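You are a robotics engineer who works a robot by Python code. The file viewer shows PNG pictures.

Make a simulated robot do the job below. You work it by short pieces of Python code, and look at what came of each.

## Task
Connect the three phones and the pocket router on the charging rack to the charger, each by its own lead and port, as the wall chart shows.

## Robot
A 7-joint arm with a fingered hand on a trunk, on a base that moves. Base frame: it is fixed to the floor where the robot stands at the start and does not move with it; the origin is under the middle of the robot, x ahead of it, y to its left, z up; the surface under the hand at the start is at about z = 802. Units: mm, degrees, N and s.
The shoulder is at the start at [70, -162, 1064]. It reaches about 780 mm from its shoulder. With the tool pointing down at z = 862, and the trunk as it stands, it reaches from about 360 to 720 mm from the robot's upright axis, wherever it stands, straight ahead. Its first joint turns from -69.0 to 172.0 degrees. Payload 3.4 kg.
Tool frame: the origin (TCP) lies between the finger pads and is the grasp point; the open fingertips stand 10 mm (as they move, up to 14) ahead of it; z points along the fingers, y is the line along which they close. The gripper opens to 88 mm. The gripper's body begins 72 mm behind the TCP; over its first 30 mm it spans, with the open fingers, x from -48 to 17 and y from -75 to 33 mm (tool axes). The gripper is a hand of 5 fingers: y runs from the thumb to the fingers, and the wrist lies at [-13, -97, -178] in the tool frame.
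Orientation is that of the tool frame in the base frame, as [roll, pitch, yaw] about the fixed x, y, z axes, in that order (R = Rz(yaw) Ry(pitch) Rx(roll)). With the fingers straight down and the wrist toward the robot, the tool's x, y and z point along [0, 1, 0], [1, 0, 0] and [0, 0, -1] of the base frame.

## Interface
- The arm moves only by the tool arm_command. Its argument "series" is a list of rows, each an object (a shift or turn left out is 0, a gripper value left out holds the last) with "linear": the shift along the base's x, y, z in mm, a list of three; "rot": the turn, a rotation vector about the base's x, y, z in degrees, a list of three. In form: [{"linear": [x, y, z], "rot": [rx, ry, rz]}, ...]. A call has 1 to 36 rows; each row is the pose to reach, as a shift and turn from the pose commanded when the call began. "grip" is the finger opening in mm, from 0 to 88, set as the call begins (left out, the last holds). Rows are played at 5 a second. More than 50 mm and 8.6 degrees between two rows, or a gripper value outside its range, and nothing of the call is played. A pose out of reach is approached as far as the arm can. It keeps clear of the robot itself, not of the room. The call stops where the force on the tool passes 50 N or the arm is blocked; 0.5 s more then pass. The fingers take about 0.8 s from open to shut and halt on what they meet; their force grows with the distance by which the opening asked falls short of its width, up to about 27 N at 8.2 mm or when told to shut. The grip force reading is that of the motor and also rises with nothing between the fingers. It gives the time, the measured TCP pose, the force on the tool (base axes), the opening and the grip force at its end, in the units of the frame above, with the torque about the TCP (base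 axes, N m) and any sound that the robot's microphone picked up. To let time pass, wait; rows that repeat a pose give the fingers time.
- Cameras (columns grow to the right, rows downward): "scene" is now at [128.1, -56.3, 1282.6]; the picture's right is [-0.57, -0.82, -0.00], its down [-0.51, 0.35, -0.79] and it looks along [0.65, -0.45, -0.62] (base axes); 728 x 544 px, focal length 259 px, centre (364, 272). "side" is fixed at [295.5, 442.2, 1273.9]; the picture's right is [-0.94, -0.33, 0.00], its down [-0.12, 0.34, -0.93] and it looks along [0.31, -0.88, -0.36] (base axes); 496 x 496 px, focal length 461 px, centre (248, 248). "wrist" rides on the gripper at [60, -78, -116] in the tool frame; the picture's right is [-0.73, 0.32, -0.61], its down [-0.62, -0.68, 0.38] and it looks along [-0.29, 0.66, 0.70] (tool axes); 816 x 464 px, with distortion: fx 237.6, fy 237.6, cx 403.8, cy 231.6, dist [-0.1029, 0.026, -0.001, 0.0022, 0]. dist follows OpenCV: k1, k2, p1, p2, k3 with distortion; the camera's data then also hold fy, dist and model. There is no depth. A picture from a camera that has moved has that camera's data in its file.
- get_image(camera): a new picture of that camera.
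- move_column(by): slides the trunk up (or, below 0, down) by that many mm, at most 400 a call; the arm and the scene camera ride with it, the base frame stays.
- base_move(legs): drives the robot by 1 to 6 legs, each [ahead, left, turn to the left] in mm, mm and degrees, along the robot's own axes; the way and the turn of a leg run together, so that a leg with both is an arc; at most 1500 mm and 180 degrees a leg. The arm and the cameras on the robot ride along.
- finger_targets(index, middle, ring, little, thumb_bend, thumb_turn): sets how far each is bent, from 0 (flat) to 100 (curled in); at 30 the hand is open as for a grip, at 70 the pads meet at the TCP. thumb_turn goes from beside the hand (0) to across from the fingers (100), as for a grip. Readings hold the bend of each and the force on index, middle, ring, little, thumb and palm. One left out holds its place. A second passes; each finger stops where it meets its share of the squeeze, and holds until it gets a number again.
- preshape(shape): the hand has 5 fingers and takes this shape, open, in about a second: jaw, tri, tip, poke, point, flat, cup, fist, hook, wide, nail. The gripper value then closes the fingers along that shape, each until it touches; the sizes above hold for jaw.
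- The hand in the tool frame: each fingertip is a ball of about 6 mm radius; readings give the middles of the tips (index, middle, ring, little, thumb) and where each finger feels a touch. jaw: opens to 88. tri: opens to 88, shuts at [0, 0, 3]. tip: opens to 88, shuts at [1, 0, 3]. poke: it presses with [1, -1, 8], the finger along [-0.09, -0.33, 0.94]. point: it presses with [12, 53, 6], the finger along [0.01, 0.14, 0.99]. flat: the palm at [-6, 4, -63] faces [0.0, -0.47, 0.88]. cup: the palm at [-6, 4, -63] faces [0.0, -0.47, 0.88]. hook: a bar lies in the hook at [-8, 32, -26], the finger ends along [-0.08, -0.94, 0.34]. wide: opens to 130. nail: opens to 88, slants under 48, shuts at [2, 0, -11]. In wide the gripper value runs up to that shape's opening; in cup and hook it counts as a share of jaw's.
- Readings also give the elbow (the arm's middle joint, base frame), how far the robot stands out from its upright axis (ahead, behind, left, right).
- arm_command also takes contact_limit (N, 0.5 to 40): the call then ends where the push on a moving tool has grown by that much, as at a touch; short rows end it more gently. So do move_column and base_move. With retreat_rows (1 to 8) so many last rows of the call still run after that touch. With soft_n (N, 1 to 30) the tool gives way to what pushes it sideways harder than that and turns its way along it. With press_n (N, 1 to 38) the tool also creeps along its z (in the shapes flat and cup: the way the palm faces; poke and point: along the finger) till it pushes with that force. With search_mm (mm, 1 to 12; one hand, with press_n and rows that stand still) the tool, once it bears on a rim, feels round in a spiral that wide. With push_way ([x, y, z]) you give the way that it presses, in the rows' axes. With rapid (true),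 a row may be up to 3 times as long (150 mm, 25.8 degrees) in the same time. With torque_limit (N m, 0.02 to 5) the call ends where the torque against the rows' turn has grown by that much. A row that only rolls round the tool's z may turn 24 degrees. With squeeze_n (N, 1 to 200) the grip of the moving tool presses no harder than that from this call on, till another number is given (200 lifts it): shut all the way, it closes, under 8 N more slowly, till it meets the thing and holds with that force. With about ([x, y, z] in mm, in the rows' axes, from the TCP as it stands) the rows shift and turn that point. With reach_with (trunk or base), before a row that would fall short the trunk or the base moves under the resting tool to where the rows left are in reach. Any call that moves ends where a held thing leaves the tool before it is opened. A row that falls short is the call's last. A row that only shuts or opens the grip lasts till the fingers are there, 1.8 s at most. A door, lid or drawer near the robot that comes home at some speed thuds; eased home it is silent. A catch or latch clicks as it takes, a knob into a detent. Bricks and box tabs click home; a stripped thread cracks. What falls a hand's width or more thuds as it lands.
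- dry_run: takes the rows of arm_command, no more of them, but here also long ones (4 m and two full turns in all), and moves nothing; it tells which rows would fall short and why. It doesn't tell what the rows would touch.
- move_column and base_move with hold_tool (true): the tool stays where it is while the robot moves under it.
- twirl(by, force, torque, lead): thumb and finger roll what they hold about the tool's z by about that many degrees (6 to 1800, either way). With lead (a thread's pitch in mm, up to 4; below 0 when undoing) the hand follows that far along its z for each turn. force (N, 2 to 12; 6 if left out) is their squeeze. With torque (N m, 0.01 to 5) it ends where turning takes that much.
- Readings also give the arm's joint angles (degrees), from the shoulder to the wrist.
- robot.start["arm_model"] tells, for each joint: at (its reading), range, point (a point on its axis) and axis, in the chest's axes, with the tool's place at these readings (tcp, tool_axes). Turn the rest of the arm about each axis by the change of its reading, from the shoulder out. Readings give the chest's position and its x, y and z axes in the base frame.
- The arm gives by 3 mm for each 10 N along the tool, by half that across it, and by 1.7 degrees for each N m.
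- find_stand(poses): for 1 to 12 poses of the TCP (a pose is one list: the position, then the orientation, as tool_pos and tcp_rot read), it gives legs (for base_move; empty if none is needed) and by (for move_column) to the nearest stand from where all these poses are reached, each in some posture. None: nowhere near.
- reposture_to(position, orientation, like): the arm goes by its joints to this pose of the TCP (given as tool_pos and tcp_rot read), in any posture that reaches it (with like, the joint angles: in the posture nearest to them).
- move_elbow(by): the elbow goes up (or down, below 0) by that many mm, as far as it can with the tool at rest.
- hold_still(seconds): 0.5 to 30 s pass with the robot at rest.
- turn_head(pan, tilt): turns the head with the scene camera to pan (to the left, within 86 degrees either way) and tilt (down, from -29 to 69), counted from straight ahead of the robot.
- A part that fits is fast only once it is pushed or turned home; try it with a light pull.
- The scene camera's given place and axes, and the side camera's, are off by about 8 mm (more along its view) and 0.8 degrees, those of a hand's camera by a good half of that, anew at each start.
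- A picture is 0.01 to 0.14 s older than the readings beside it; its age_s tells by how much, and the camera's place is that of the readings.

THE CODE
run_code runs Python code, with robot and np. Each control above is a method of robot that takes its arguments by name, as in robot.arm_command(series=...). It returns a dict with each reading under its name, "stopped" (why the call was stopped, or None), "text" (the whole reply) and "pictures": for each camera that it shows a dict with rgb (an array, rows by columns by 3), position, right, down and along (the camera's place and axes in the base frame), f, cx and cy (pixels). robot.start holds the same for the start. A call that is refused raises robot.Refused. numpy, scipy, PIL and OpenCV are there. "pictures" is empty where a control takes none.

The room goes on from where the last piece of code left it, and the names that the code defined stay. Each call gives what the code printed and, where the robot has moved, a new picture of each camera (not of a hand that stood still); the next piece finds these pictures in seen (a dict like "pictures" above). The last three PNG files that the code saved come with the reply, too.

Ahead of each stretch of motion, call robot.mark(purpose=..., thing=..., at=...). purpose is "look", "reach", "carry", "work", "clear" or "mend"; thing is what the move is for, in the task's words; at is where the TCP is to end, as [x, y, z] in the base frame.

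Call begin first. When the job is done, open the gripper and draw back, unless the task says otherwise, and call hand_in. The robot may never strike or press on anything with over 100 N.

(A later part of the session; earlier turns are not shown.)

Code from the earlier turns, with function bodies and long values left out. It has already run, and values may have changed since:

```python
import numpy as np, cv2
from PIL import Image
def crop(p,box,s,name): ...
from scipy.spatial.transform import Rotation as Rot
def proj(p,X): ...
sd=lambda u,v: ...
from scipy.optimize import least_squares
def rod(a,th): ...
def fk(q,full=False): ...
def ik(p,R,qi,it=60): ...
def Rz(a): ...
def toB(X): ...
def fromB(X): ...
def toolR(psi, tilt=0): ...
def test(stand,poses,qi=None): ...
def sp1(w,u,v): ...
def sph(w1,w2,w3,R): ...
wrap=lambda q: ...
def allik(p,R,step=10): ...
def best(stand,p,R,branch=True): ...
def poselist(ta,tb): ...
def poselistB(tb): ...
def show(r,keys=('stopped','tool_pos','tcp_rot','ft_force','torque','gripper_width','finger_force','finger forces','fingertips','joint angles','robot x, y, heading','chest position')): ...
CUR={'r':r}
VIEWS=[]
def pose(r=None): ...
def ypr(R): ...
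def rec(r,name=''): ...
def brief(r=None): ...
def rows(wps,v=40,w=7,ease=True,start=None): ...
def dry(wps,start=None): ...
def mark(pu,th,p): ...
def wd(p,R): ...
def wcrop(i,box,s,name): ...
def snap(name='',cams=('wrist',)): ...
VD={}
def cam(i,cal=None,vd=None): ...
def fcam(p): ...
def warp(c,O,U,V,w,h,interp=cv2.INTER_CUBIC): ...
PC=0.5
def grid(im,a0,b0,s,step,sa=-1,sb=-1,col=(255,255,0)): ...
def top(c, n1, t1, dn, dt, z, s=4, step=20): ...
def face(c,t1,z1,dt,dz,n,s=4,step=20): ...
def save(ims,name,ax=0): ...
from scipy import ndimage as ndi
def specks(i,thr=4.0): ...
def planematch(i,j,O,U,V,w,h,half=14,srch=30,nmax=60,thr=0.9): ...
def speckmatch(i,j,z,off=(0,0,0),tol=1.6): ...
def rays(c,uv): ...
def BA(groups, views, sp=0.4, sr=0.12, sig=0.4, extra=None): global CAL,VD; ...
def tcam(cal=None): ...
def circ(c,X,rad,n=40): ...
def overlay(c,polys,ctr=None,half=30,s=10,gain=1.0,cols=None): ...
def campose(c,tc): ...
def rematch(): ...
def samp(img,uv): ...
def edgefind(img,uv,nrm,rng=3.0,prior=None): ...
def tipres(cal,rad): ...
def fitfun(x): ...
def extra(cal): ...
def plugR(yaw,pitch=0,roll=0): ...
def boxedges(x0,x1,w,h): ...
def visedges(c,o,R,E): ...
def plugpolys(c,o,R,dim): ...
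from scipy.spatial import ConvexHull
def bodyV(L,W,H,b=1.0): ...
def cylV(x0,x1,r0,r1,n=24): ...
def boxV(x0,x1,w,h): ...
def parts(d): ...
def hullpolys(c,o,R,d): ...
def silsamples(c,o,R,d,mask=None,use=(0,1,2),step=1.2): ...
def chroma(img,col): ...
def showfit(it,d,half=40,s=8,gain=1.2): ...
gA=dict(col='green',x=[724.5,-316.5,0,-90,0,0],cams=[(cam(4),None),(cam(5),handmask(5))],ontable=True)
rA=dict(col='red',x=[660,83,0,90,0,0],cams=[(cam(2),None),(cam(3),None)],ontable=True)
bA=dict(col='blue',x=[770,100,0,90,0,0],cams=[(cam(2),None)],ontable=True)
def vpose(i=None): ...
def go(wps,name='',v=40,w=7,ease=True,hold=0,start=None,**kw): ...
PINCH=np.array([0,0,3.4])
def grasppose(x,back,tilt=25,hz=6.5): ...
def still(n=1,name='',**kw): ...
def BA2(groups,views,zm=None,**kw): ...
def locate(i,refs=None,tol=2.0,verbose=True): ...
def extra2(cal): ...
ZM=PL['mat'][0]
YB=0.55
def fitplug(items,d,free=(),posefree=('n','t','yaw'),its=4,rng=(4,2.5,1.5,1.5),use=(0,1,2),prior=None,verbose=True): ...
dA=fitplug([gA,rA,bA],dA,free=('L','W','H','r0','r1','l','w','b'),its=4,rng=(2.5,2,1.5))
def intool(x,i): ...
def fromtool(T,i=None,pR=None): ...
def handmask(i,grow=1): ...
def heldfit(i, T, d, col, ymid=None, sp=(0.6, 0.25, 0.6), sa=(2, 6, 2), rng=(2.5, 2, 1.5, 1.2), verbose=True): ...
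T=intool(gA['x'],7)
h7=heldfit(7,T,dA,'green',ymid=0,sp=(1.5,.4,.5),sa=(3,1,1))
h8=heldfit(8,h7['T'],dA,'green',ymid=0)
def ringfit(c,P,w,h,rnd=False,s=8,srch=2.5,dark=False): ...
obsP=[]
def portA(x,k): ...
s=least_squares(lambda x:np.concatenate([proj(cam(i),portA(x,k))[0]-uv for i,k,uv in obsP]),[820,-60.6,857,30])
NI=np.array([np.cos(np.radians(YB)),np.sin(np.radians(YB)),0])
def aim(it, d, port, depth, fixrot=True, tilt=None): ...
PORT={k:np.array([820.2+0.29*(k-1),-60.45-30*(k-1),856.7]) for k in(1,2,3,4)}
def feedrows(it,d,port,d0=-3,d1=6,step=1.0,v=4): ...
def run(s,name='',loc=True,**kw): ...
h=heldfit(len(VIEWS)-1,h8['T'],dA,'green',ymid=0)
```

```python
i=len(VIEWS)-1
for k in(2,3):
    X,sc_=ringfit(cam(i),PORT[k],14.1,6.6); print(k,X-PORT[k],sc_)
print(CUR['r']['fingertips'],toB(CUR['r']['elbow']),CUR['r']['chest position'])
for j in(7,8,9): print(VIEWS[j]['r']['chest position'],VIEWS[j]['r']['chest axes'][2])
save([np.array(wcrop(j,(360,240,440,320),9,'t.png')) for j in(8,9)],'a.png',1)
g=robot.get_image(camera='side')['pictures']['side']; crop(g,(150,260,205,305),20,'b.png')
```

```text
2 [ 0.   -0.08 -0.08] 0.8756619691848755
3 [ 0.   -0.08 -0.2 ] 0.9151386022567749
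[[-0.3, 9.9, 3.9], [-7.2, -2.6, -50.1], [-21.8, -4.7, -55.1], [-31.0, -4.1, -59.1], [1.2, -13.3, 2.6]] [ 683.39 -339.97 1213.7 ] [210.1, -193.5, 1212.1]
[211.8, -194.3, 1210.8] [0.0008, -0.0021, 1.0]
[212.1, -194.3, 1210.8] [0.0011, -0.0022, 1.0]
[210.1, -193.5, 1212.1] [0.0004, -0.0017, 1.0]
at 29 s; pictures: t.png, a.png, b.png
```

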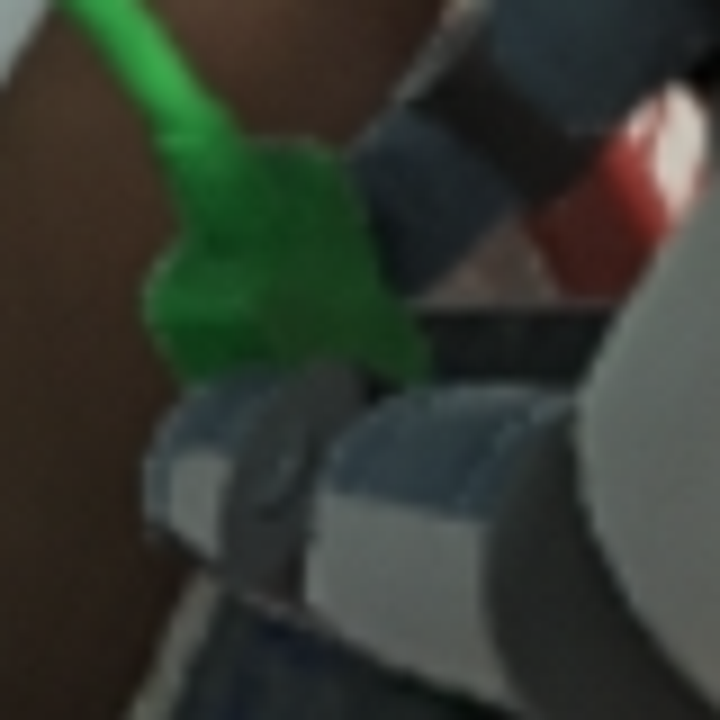

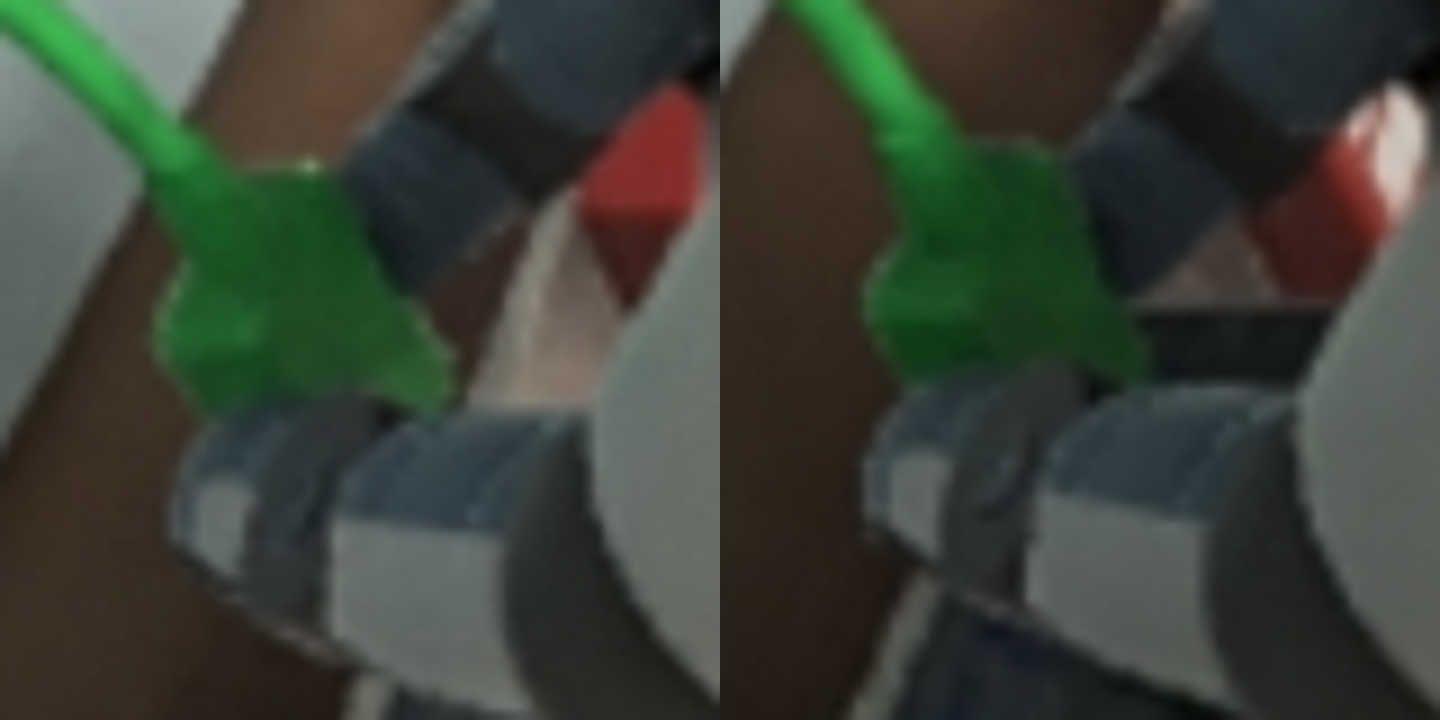

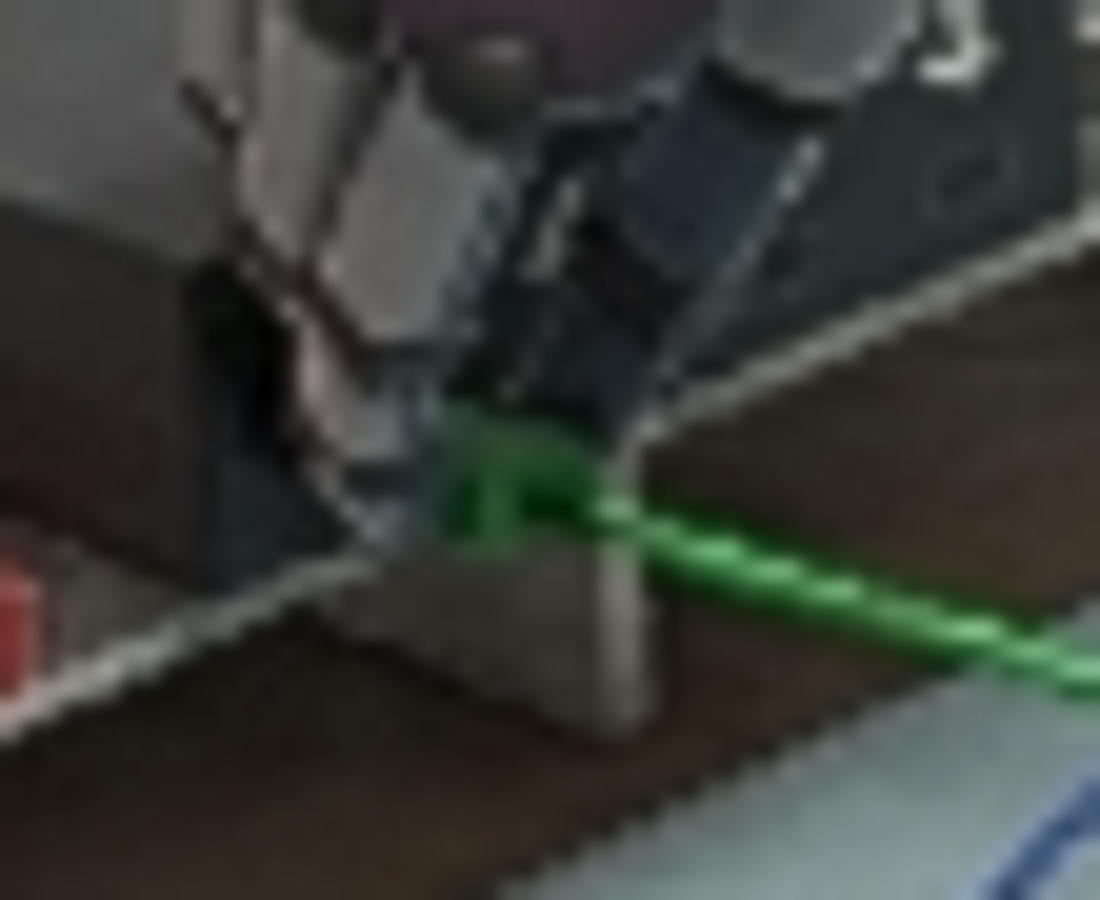

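```python
def rel(ds): return [{'linear':[float(x) for x in fromB(d)]} for d in ds]
ds=[[0.3,-0.6,-0.8],[0.8,-1.1,-1.5]]+[[0.8+k,-1.1,-1.5] for k in range(1,11)]
r=run(rel(ds),'push port1',contact_limit=7)
h2=heldfit(len(VIEWS)-1,h['T'],dA,'green',ymid=0,sp=(1,.4,1),sa=(3,6,3)); print('tip-port',h2['tip']-PORT[1],r['fingertips'])
save(showfit(h2,dA,36,13,1.5),'a.png',1)
```

```text
t 30.8 stop stopped in row 9: the force on the tool changed by as much as was asked; the commanded pose now lies on the row's line, as far along as the tool got | p [802.06 -61.38 862.6 ] ypr [180.7  23.7   0.7] | F [-3.12  3.01  0.3 ] T [0.01 0.   0.06] | w 6.8 ff 20.4 [22.7, 0.0, 0.0, 0.0, 20.3, 0.1] | q [-15.  94. -29. 114.  12. -15.  36.] view 10
    touch [[0.4, 10.2, 4.3], None, None, None, [2.3, -6.9, 1.5]]
    joints allow a turn about the tool's z of [80.0, 0.0]
    stopped in row 9 the force on the tool changed by as much as was asked; the commanded pose now lies on the row's line, as far along as the tool got
locate 10 23 of 56 shift [ 0.62  0.84  1.24 -0.   -0.02  0.02] sd [0.09 0.07 0.14] mad 0.11
vpose [803.55 -59.93 863.56] [180.6   23.6    0.71]
{} n 64 mad 0.18 sd [0.47 0.54 0.58 1.85 1.87 1.76]
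   green [814.34 -60.   856.37  -2.8   -5.97   1.93]
   tip [822.92 -60.41 855.47] pinch in plug [-9.79 -0.32  3.09]
tip-port [ 2.72  0.04 -1.23] [[1.1, 11.1, 4.1], [-7.2, -2.6, -50.1], [-21.8, -4.7, -55.1], [-31.0, -4.1, -59.1], [1.6, -11.2, 2.8]]
at 31 s; pictures: scene, wrist, side, a.png
```

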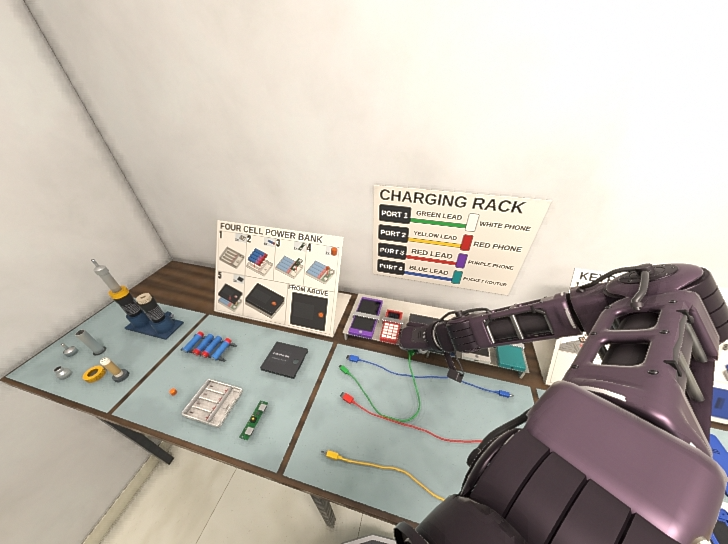

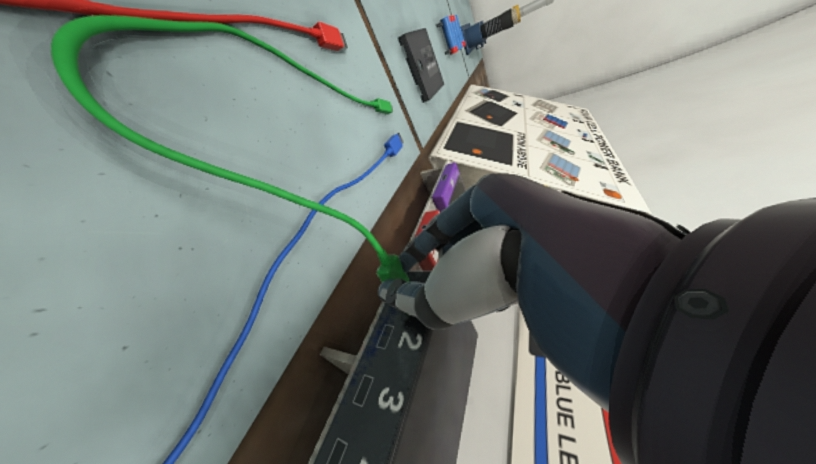

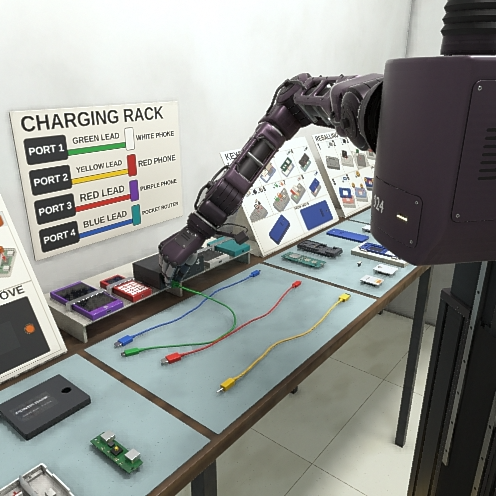

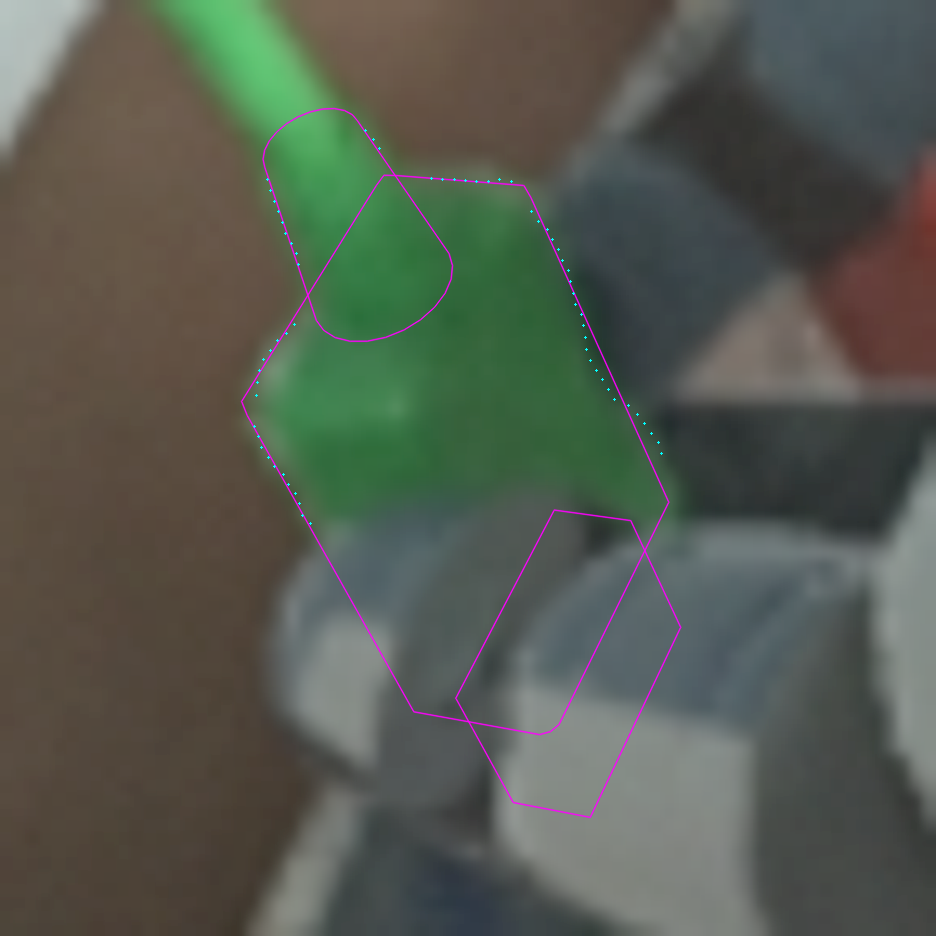

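```python
def relr(ds): return [{'linear':[float(x) for x in fromB(d[:3])],'rot':[float(x) for x in fromB(d[3:])]} for d in np.array(ds,float)]
# pitch the plug's nose up = turn about -t
ds=[[0,0.3,-1.0,0,-1.5,0],[0,0.6,-2.2,0,-3,0],[0.5,0.6,-2.4,0,-3,0]]+[[0.5+1.2*k,0.6,-2.4,0,-3,0] for k in range(1,11)]
r=run(relr(ds),'push port1 b',contact_limit=9)
h3=heldfit(len(VIEWS)-1,h2['T'],dA,'green',ymid=None,sp=(1,.7,1),sa=(3,6,3)); print('tip-port',h3['tip']-PORT[1],r['fingertips'])
save(showfit(h3,dA,36,13,1.5),'a.png',1)
```

```text
t 33.3 stop stopped in row 9: the force on the tool changed by as much as was asked; the commanded pose now lies on the row's line, as far along as the tool got | p [802.09 -59.99 860.6 ] ypr [180.6  26.4   0.4] | F [-5.48 -1.04  1.2 ] T [-0.01 -0.    0.  ] | w 7.2 ff 19.8 [20.6, 0.0, 0.1, 0.0, 21.4, 0.0] | q [-12.  92. -33. 115.   5. -17.  41.] view 11
    touch [[1.7, 7.9, 4.7], None, None, None, [0.7, -7.4, 2.2]]
    joints allow a turn about the tool's z of [150.0, 0.0]
    stopped in row 9 the force on the tool changed by as much as was asked; the commanded pose now lies on the row's line, as far along as the tool got
locate 11 23 of 70 shift [ 1.18  0.03  0.21 -0.03 -0.01  0.03] sd [0.08 0.08 0.15] mad 0.1075
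vpose [803.95 -59.74 861.09] [180.53  26.36   0.47]
{} n 69 mad 0.2 sd [0.57 0.63 0.66 1.8  1.92 1.71]
   green [815.1  -59.52 854.95  -0.2   -1.68  -0.22]
   tip [823.73 -59.55 854.7 ] pinch in plug [-9.73 -0.28  2.81]
tip-port [ 3.53  0.9  -2.  ] [[1.1, 11.1, 4.1], [-7.2, -2.6, -50.1], [-21.8, -4.7, -55.1], [-31.0, -4.1, -59.1], [0.9, -11.3, 1.9]]
at 33 s; pictures: scene, wrist, side, a.png
```

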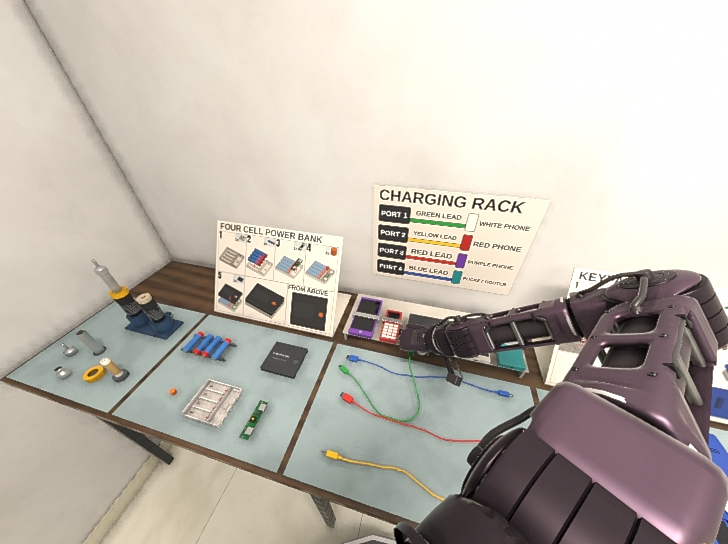

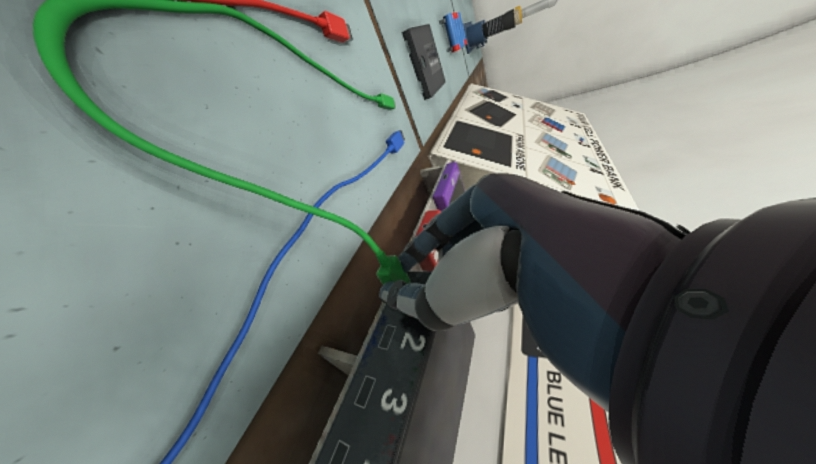

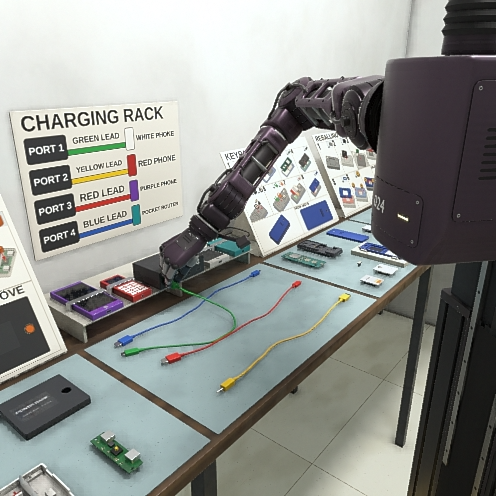

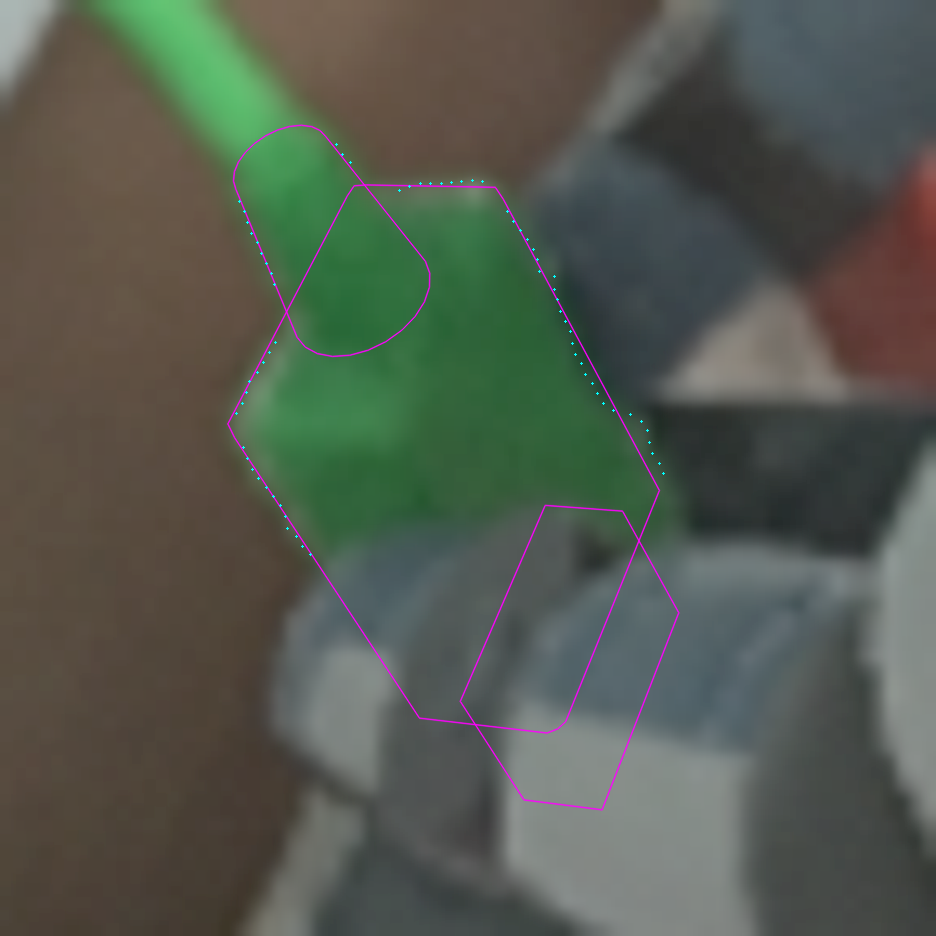

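```python
def avg(camn='wrist',n=16):
    ims=[robot.get_image(camera=camn)['pictures'][camn] for k in range(n)]
    p=dict(ims[-1]); A=np.array([x['rgb'] for x in ims],np.float32); p['rgb']=A.mean(0); print('noise',A.std(0).mean()); return p
pa=avg()
i=len(VIEWS)-1; c=cam(i); c['rgb']=pa['rgb']
def enh(im,lo,hi): return np.clip((im.astype(np.float32)-lo)/(hi-lo)*255,0,255).astype(np.uint8)
a=warp(c,[820.5,-76,866],[0,-1/16,0],[0,0,-1/16],90*16,18*16)
b=warp(cam(3),[820.5,-76,866],[0,-1/16,0],[0,0,-1/16],90*16,18*16)
save([enh(a,15,110),enh(b,15,110)],'a.png')
Image.fromarray(cv2.resize(enh(pa['rgb'][245:360,360:445],10,150),None,fx=11,fy=11,interpolation=cv2.INTER_CUBIC)).save('b.png')
ps=avg('side',16)
Image.fromarray(cv2.resize(enh(ps['rgb'][325:400,105:245],20,230),None,fx=11,fy=11,interpolation=cv2.INTER_CUBIC)).save('c.png')
```

```text
noise 4.9325686
noise 0.720594
at 33 s; pictures: a.png, b.png, c.png
```

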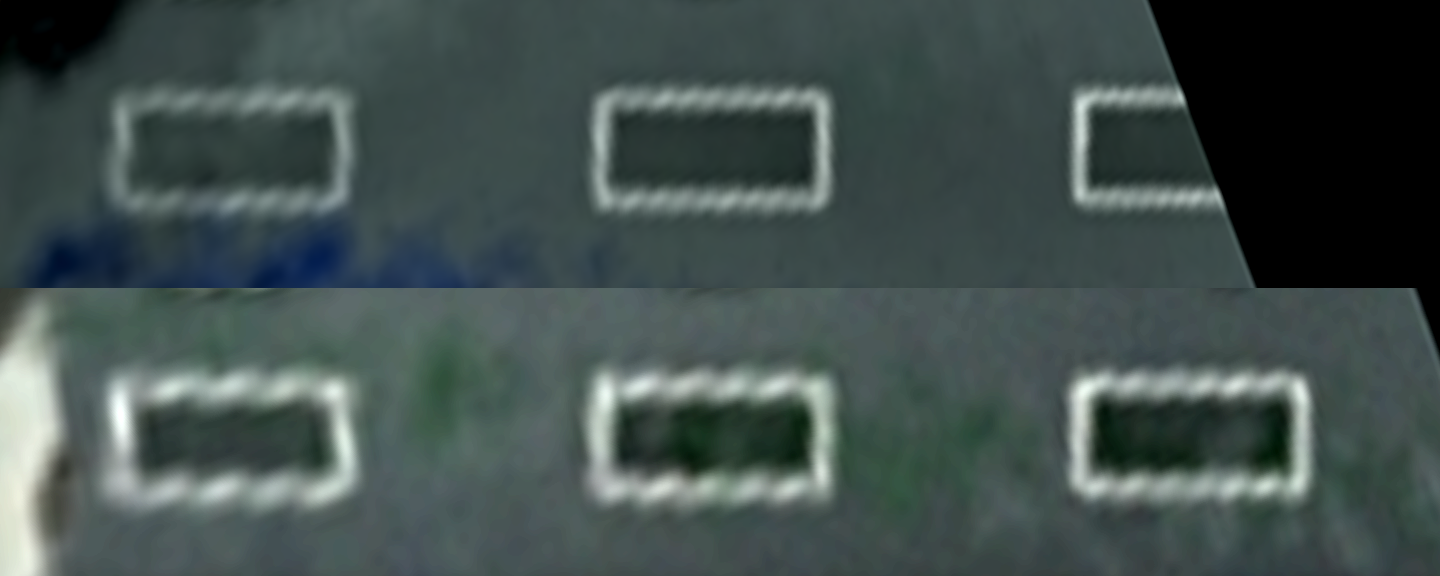

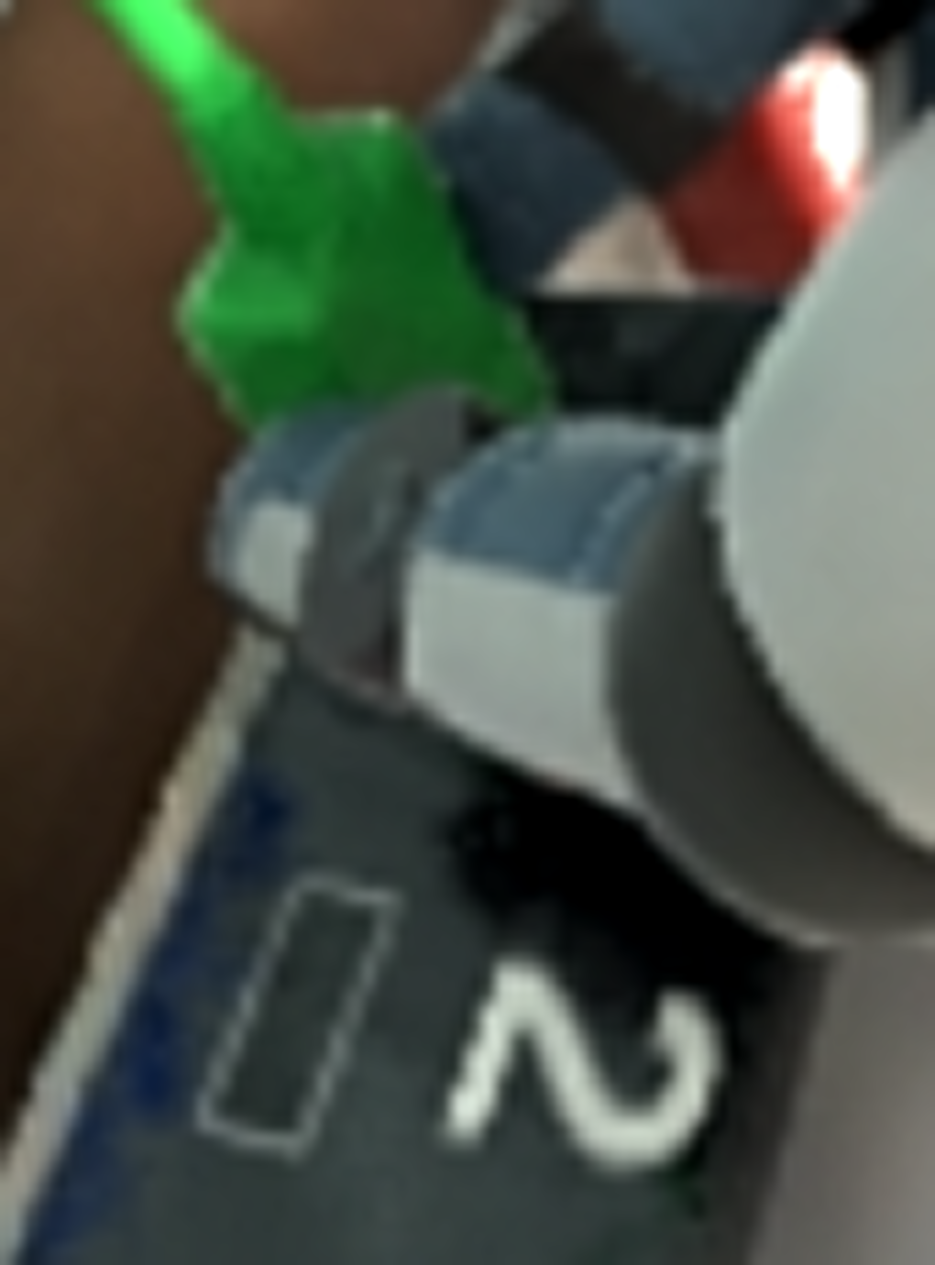

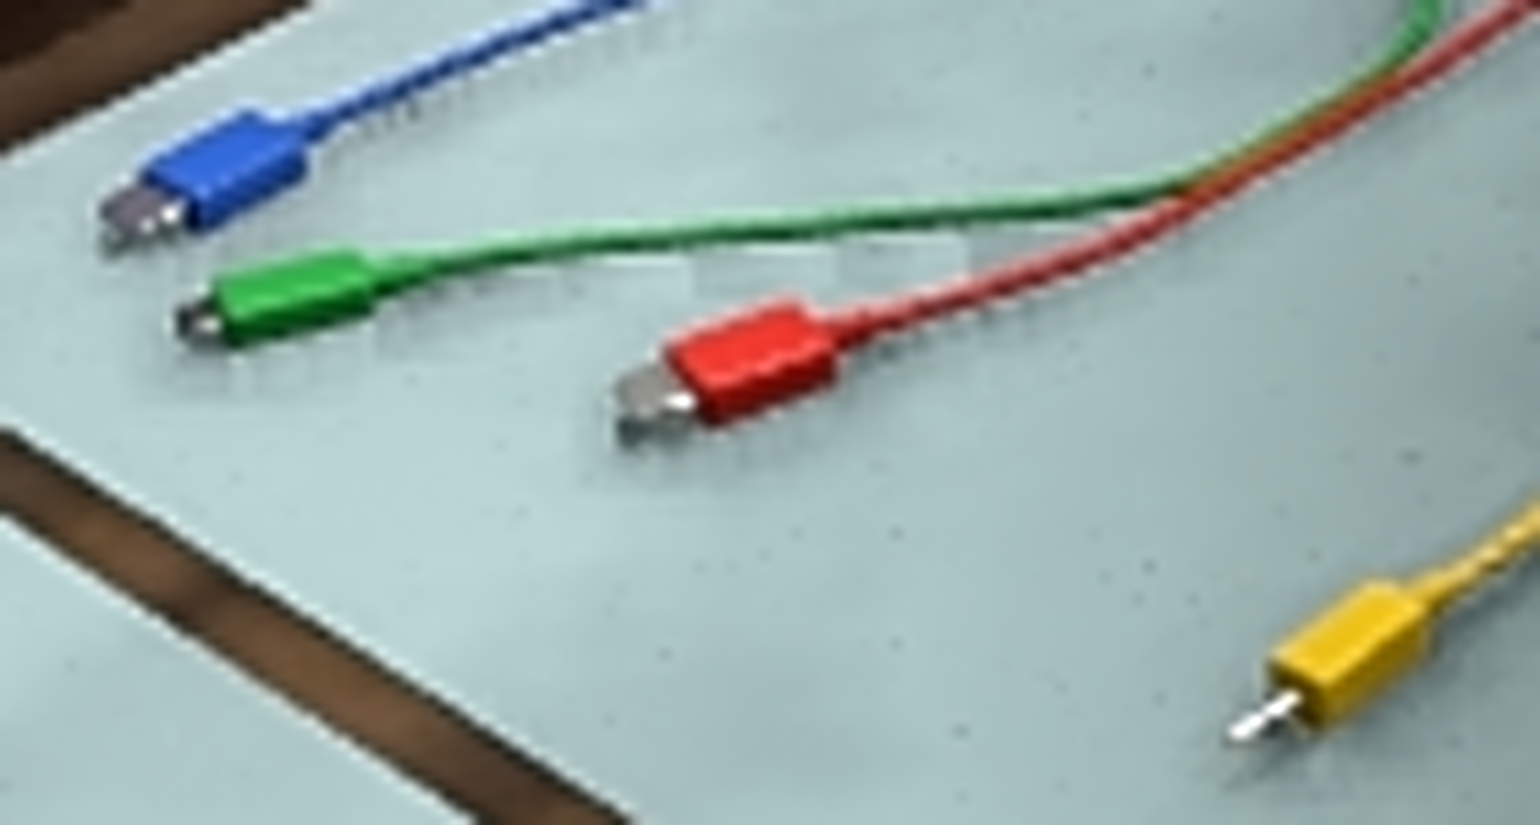

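```python
def alpha(rgb,col,ctr,half=42):
    x0,y0=int(ctr[0]-half),int(ctr[1]-half); x0=min(max(x0,0),rgb.shape[1]-2*half); y0=min(max(y0,0),rgb.shape[0]-2*half)
    I=rgb[y0:y0+2*half,x0:x0+2*half].astype(np.float32); Is=cv2.GaussianBlur(I,(0,0),0.6)
    ch=chroma(Is,col); sat=ch/(Is.max(2)+12); m=(sat>{'green':.17,'red':.33,'blue':.27,'yellow':.33}[col])&(ch>9)
    lab,n=ndi.label(m)
    if n>1:
        yy,xx=np.mgrid[:2*half,:2*half]; w=np.exp(-((xx+x0-ctr[0])**2+(yy+y0-ctr[1])**2)/200.)
        m=lab==1+np.argmax(ndi.sum(w,lab,range(1,n+1)))
    fg=ndi.binary_erosion(m,np.ones((3,3))); bg=~ndi.binary_dilation(m,ndi.generate_binary_structure(2,1),iterations=1)
    def field(k):
        k=k.astype(np.float32); num=0;den=0
        for sg,wt in((1.0,1),(3,.01),(10,1e-4)): num=num+wt*cv2.GaussianBlur(I*k[...,None],(0,0),sg); den=den+wt*cv2.GaussianBlur(k,(0,0),sg)
        return num/(den[...,None]+1e-12)
    F,B=field(fg),field(bg); f=lambda A:np.concatenate([A*0.6,chroma(A,col)[...,None]],2)
    a=((f(I)-f(B))*(f(F)-f(B))).sum(2)/(((f(F)-f(B))**2).sum(2)+1e-6)
    a=np.clip(a,-.2,1.2); a[ndi.binary_erosion(m,np.ones((3,3)),iterations=1)&(a<.6)]=.6; a[ndi.binary_erosion(m,np.ones((3,3)),iterations=2)]=1; a[~ndi.binary_dilation(m,np.ones((3,3)),iterations=1)]=0
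    E=[]
    for dy,dx in((0,1),(1,0)):
        A=a[:a.shape[0]-dy,:a.shape[1]-dx]-.5;Bb=a[dy:,dx:]-.5; y,x=np.nonzero(A*Bb<0); t=A[y,x]/(A[y,x]-Bb[y,x])
        E.append(np.c_[x+t*dx+x0+PC,y+t*dy+y0+PC])
    return np.vstack(E)
def sdpoly(U,E):
    h=ConvexHull(U); A=U[h.vertices];B=np.roll(A,-1,0); e=B-A
    t=np.clip(((E[:,None]-A)*e).sum(2)/(e*e).sum(1),0,1); dd=np.linalg.norm(E[:,None]-A-t[...,None]*e,axis=2).min(1)
    ins=(E@h.equations[:,:2].T+h.equations[:,2]).max(1)<0
    return np.where(ins,-dd,dd)
def silres(c,x,d,E):
    R=plugR(*x[3:]); Ps=parts(d)
    return np.minimum(sdpoly(proj(c,Ps[0]@R.T+x[:3]),E),sdpoly(proj(c,Ps[1]@R.T+x[:3]),E))
def selectE(c,x,d,E,ft=None,tc=None):
    R=plugR(*x[3:]); a,b=proj(c,np.array([[-d['L']-d['rl']+2.0,0,0],[-d['L'],0,0]])@R.T+x[:3]); u=(b-a)/np.linalg.norm(b-a)
    keep=((E-a)@u>0)&(np.abs(silres(c,x,d,E))<6)&(E[:,1]<461)&(E[:,1]>3); E=E[keep]; one=np.zeros(len(E),bool)
    if ft is not None:
        tc=tcam(); ft=np.array(ft); tp=proj(tc,ft[4])[0]
        th=np.vstack([proj(tc,circ(tc,ft[4],7.4)),[[tp[0]+8,tp[1]-15],[tp[0]+40,tp[1]-13],[440,335],[tp[0]+10,tp[1]+16]]])
        one|=sdpoly(th,E)<1.8
        ip=proj(tc,ft[0]+[0,-3,0])[0]; one|=(np.linalg.norm(E-ip,axis=1)<8)&(ft[0][1]-ft[4][1]<d['W']+14)
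    return E,one
def silfit(obs,x0,d,prior,free=(),idx=(0,1,2,3,4,5),sig=0.35):
    idx=list(idx); x0=np.array(x0,float); d=dict(d)
    def un(v):
        x=x0.copy(); x[idx]=v[:len(idx)]; dd=dict(d); dd.update(zip(free,v[len(idx):])); return x,dd
    v=np.r_[x0[idx],[d[k] for k in free]]; v0=v.copy()
    for sc in(2.0,0.7,sig):
        x,dd=un(v); sel=[(c,)+selectE(c,x,dd,E,ft) for c,E,ft in obs]
        def res(v):
            x,dd=un(v); o=[]
            for c,E,one in sel:
                s_=silres(c,x,dd,E); o.append(np.where(one,np.maximum(s_,0),s_))
            o=np.concatenate(o); return np.r_[0.5*np.sign(o)*np.sqrt(4*np.log1p((o/sc)**2/4))*sc/max(sc*.5,sig),prior(x,dd),(v-v0)[len(idx):]/1.0]
        s=least_squares(res,v); v=s.x
    x,dd=un(v); return dict(x=x,d=dd,sel=sel,cost=s.cost,cov=np.linalg.inv(s.jac.T@s.jac+1e-6*np.eye(len(v))))
def showsil(f,half=30,s=12,gain=1.4):
    ims=[]
    for c,E,one in f['sel']:
        x=f['x']; ctr=proj(c,x[:3]+plugR(*x[3:])@[-13,0,0])[0]; c=dict(c); c['rgb']=np.clip(c['rgb'],0,255).astype(np.uint8)
        im=overlay(c,hullpolys(c,x[:3],plugR(*x[3:]),f['d']),ctr,half,s,gain); x0,y0=int(ctr[0]-half),int(ctr[1]-half)
        for e,o in zip(E,one): cv2.circle(im,(int((e[0]-x0)*s),int((e[1]-y0)*s)),2,(255,200,0) if o else (0,255,255),-1)
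        ims.append(im)
    return ims
def ob(i,col,x,hand=True):
    c=cam(i); return (c,alpha(c['rgb'],col,proj(c,x[:3]+plugR(*x[3:])@[-13,0,0])[0]),VIEWS[i]['r']['fingertips'] if hand else None)
VIEWS[11]['pics']['wrist']['rgb']=pa['rgb']
f=silfit([ob(i,'green',gA['x']) for i in(4,5,6)],gA['x'],dA,lambda x,d:[(x[2]-ZM-d['H']/2)/0.05],free=('L','W','H','b','r0','r1'),idx=(0,1,2,3))
print(f['x'],f['d']); dA=f['d']; gA['x']=f['x']; ims=showsil(f,30,8)
def held(i,T,d,col,ymid=0,sp=(2,0.4,2),sa=(6,8,3),more=None):
    x0=fromtool(T,i); p,R=vpose(i); gp=T[1].T@(PINCH-T[0])
    def prior(x,dd):
        g=(x[:3]+plugR(*x[3:])@gp-p)@R-PINCH; g[1]=(x[:3]+plugR(*x[3:])@[gp[0],0,gp[2]]-p)@R[:,1]-ymid
        return np.r_[g/np.array(sp),(x[3:]-x0[3:])/np.array(sa),more(x) if more else []]
    f=silfit([ob(i,col,x0)],x0,d,prior); x=f['x']; f['tip']=x[:3]+plugR(*x[3:])@[d['l'],0,0]; f['T']=intool(x,i); f['gp']=f['T'][1].T@(PINCH-f['T'][0])
    print('view',i,'x',x,'sd',np.sqrt(np.diag(f['cov'])),'tip',f['tip'],'gp',f['gp'],'cost',round(f['cost'],1)); return f
H={7:held(7,intool(gA['x'],7),dA,'green',sp=(2,.4,1))}
for i in(8,9,10,11): H[i]=held(i,H[7]['T'],dA,'green'); print('   tip-port',H[i]['tip']-PORT[1])
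save([np.concatenate(ims,1),np.concatenate([showsil(H[i],30,8)[0] for i in(7,8,9)],1)],'a.png')
save([showsil(H[i],28,14)[0] for i in(10,11)],'b.png',1)
```

```text
[ 725.51 -316.55  808.36  -90.74    0.      0.  ] {'L': np.float64(23.4387041561271), 'W': np.float64(15.756988589803422), 'H': np.float64(8.845195357908768), 'b': np.float64(1.0284615347578572), 'rl': 9, 'r0': np.float64(2.416066970498738), 'r1': np.float64(3.675250984735104), 'l': np.float64(8.634941698766626), 'w': np.float64(12.009319888350706), 'h': 4.5}
view 7 x [ 726.01 -316.69  808.26  -87.9    -1.1    -1.7 ] sd [0.48 0.46 0.52 1.39 1.48 1.64] tip [ 726.33 -325.31  808.09] gp [-12.42   0.17   3.08] cost 3.5
view 8 x [797.44 -61.37 853.35  -1.22   2.95   0.52] sd [0.49 0.56 0.66 1.47 1.7  1.61] tip [806.06 -61.55 853.79] gp [-12.8   -0.01   2.93] cost 2.7
   tip-port [-14.14  -1.1   -2.91]
view 9 x [813.42 -59.82 857.4   -2.87  -5.2    2.4 ] sd [0.47 0.6  0.62 1.83 1.78 1.65] tip [822.01 -60.25 856.61] gp [-10.67   0.08   3.17] cost 16.0
   tip-port [ 1.81  0.2  -0.09]
view 10 x [814.44 -60.47 857.49  -3.52  -4.01   1.14] sd [0.45 0.53 0.54 1.5  1.42 1.66] tip [823.03 -61.   856.89] gp [-9.72 -0.03  2.28] cost 5.1
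   tip-port [ 2.83 -0.55  0.19]
view 11 x [815.73 -60.14 856.33  -2.43   1.97   0.37] sd [0.47 0.62 0.65 1.79 1.88 1.61] tip [824.35 -60.5  856.63] gp [-10.21  -0.04   2.07] cost 4.0
   tip-port [ 4.15 -0.05 -0.07]
at 33 s; pictures: a.png, b.png
```

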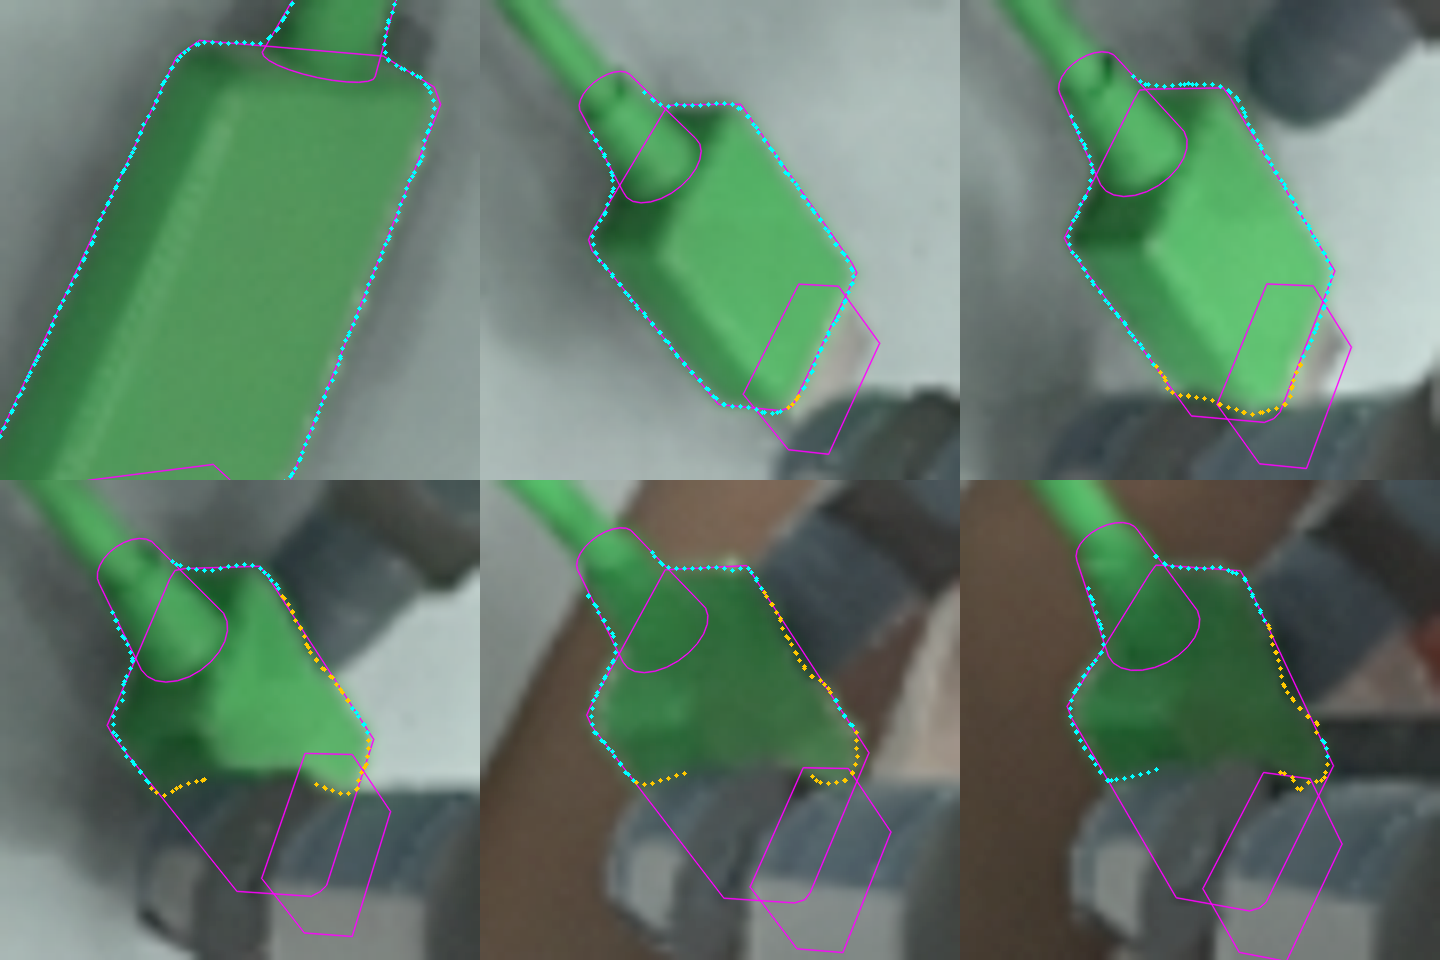

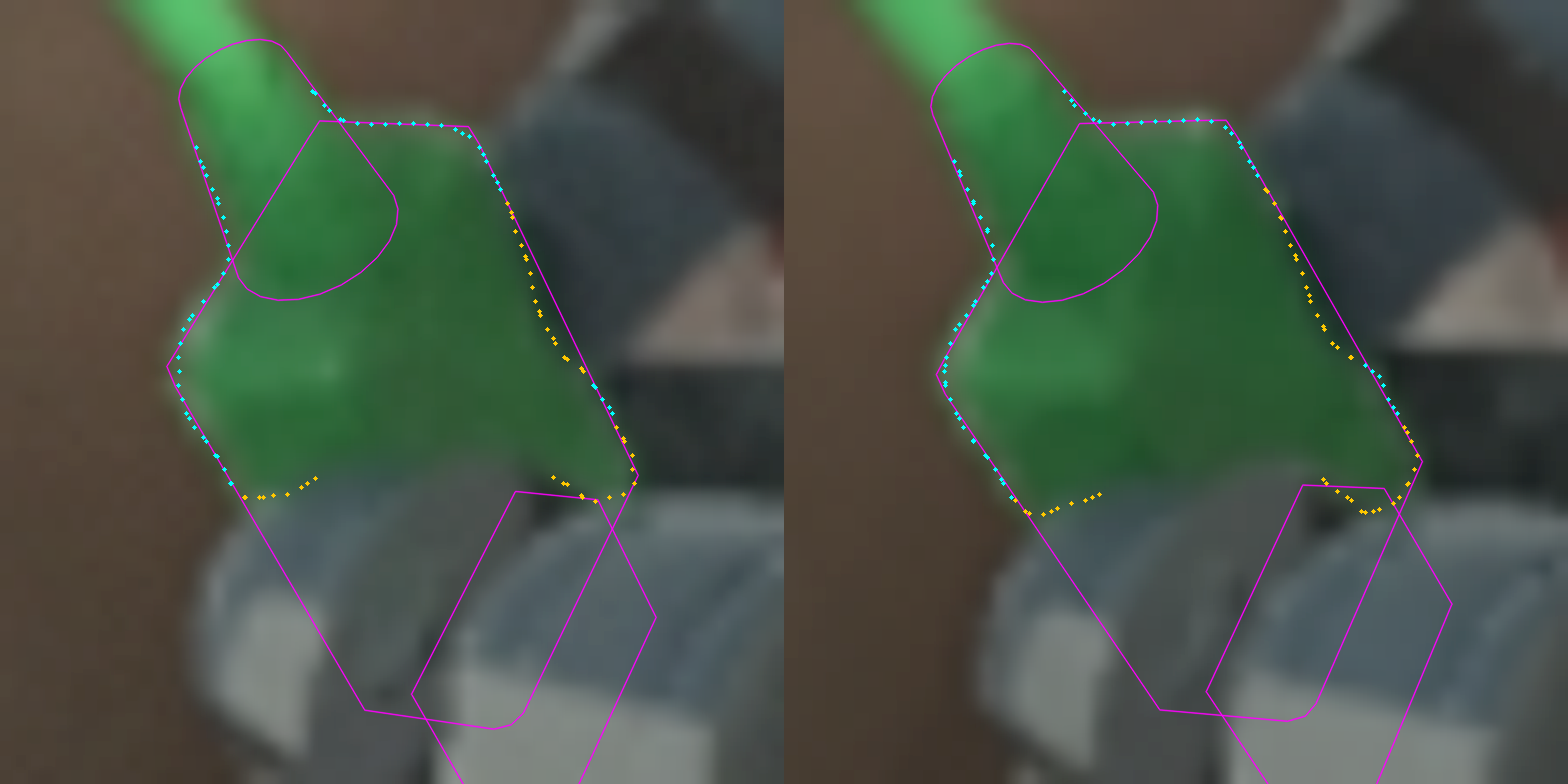

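```python
def snap(name='',cams=('wrist',),n=6):
    pics={}
    for c in cams:
        ims=[robot.get_image(camera=c)['pictures'][c] for k in range(n)]
        p=dict(ims[-1]); p['rgb']=np.mean([x['rgb'] for x in ims],0).round().astype(np.uint8); pics[c]=p
    VIEWS.append(dict(name=name,r={k:v for k,v in CUR['r'].items() if k!='pictures'},pics=pics)); return len(VIEWS)-1
VIEWS[11]['pics']['wrist']['rgb']=pa['rgb'].round().astype(np.uint8)
PW=[float(x) for x in fromB(NI)]
ds=[[0,-0.15,0.15,0,0,1.2],[0,-0.3,0.3,0,0,2.4]]+[[0,-0.3,0.3,0,0,2.4]]*8
r=run(relr(ds),'press port1',press_n=14,push_way=PW)
i=len(VIEWS)-1; H[i]=held(i,H[11]['T'],dA,'green'); print('tip-port',H[i]['tip']-PORT[1],r['fingertips'])
save(showsil(H[i],32,14),'a.png',1)
```

```text
t 35.5 stop None | p [806.87 -61.44 860.  ] ypr [182.8  26.7   0.6] | F [-9.2  -0.16  3.5 ] T [-0.01  0.03  0.  ] | w 7.5 ff 20.3 [21.1, 0.0, 0.0, 0.0, 22.1, 0.0] | q [-13.  92. -32. 113.   7. -14.  37.] view 12
    mean force [-10.71, 3.09, 2.3]
    touch [[1.1, 7.6, 3.5], None, None, None, [0.5, -7.6, 2.1]]
    joints allow a turn about the tool's z of [0.0, 0.0]
    heard snap
locate 12 20 of 56 shift [ 0.23  0.67  0.97 -0.02  0.03  0.04] sd [0.09 0.09 0.18] mad 0.0925
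vpose [808.74 -60.35 861.25] [182.84  26.74   0.6 ]
view 12 x [819.89 -60.3  856.43  -0.11   2.19   0.72] sd [0.46 0.49 0.5  1.34 1.41 1.55] tip [828.52 -60.32 856.76] gp [-9.55 -0.    2.15] cost 2.1
tip-port [8.32 0.13 0.06] [[1.3, 9.8, 3.7], [-7.2, -2.6, -50.1], [-21.8, -4.7, -55.1], [-31.0, -4.1, -59.1], [0.9, -11.3, 1.9]]
at 35 s; pictures: scene, wrist, side, a.png
```

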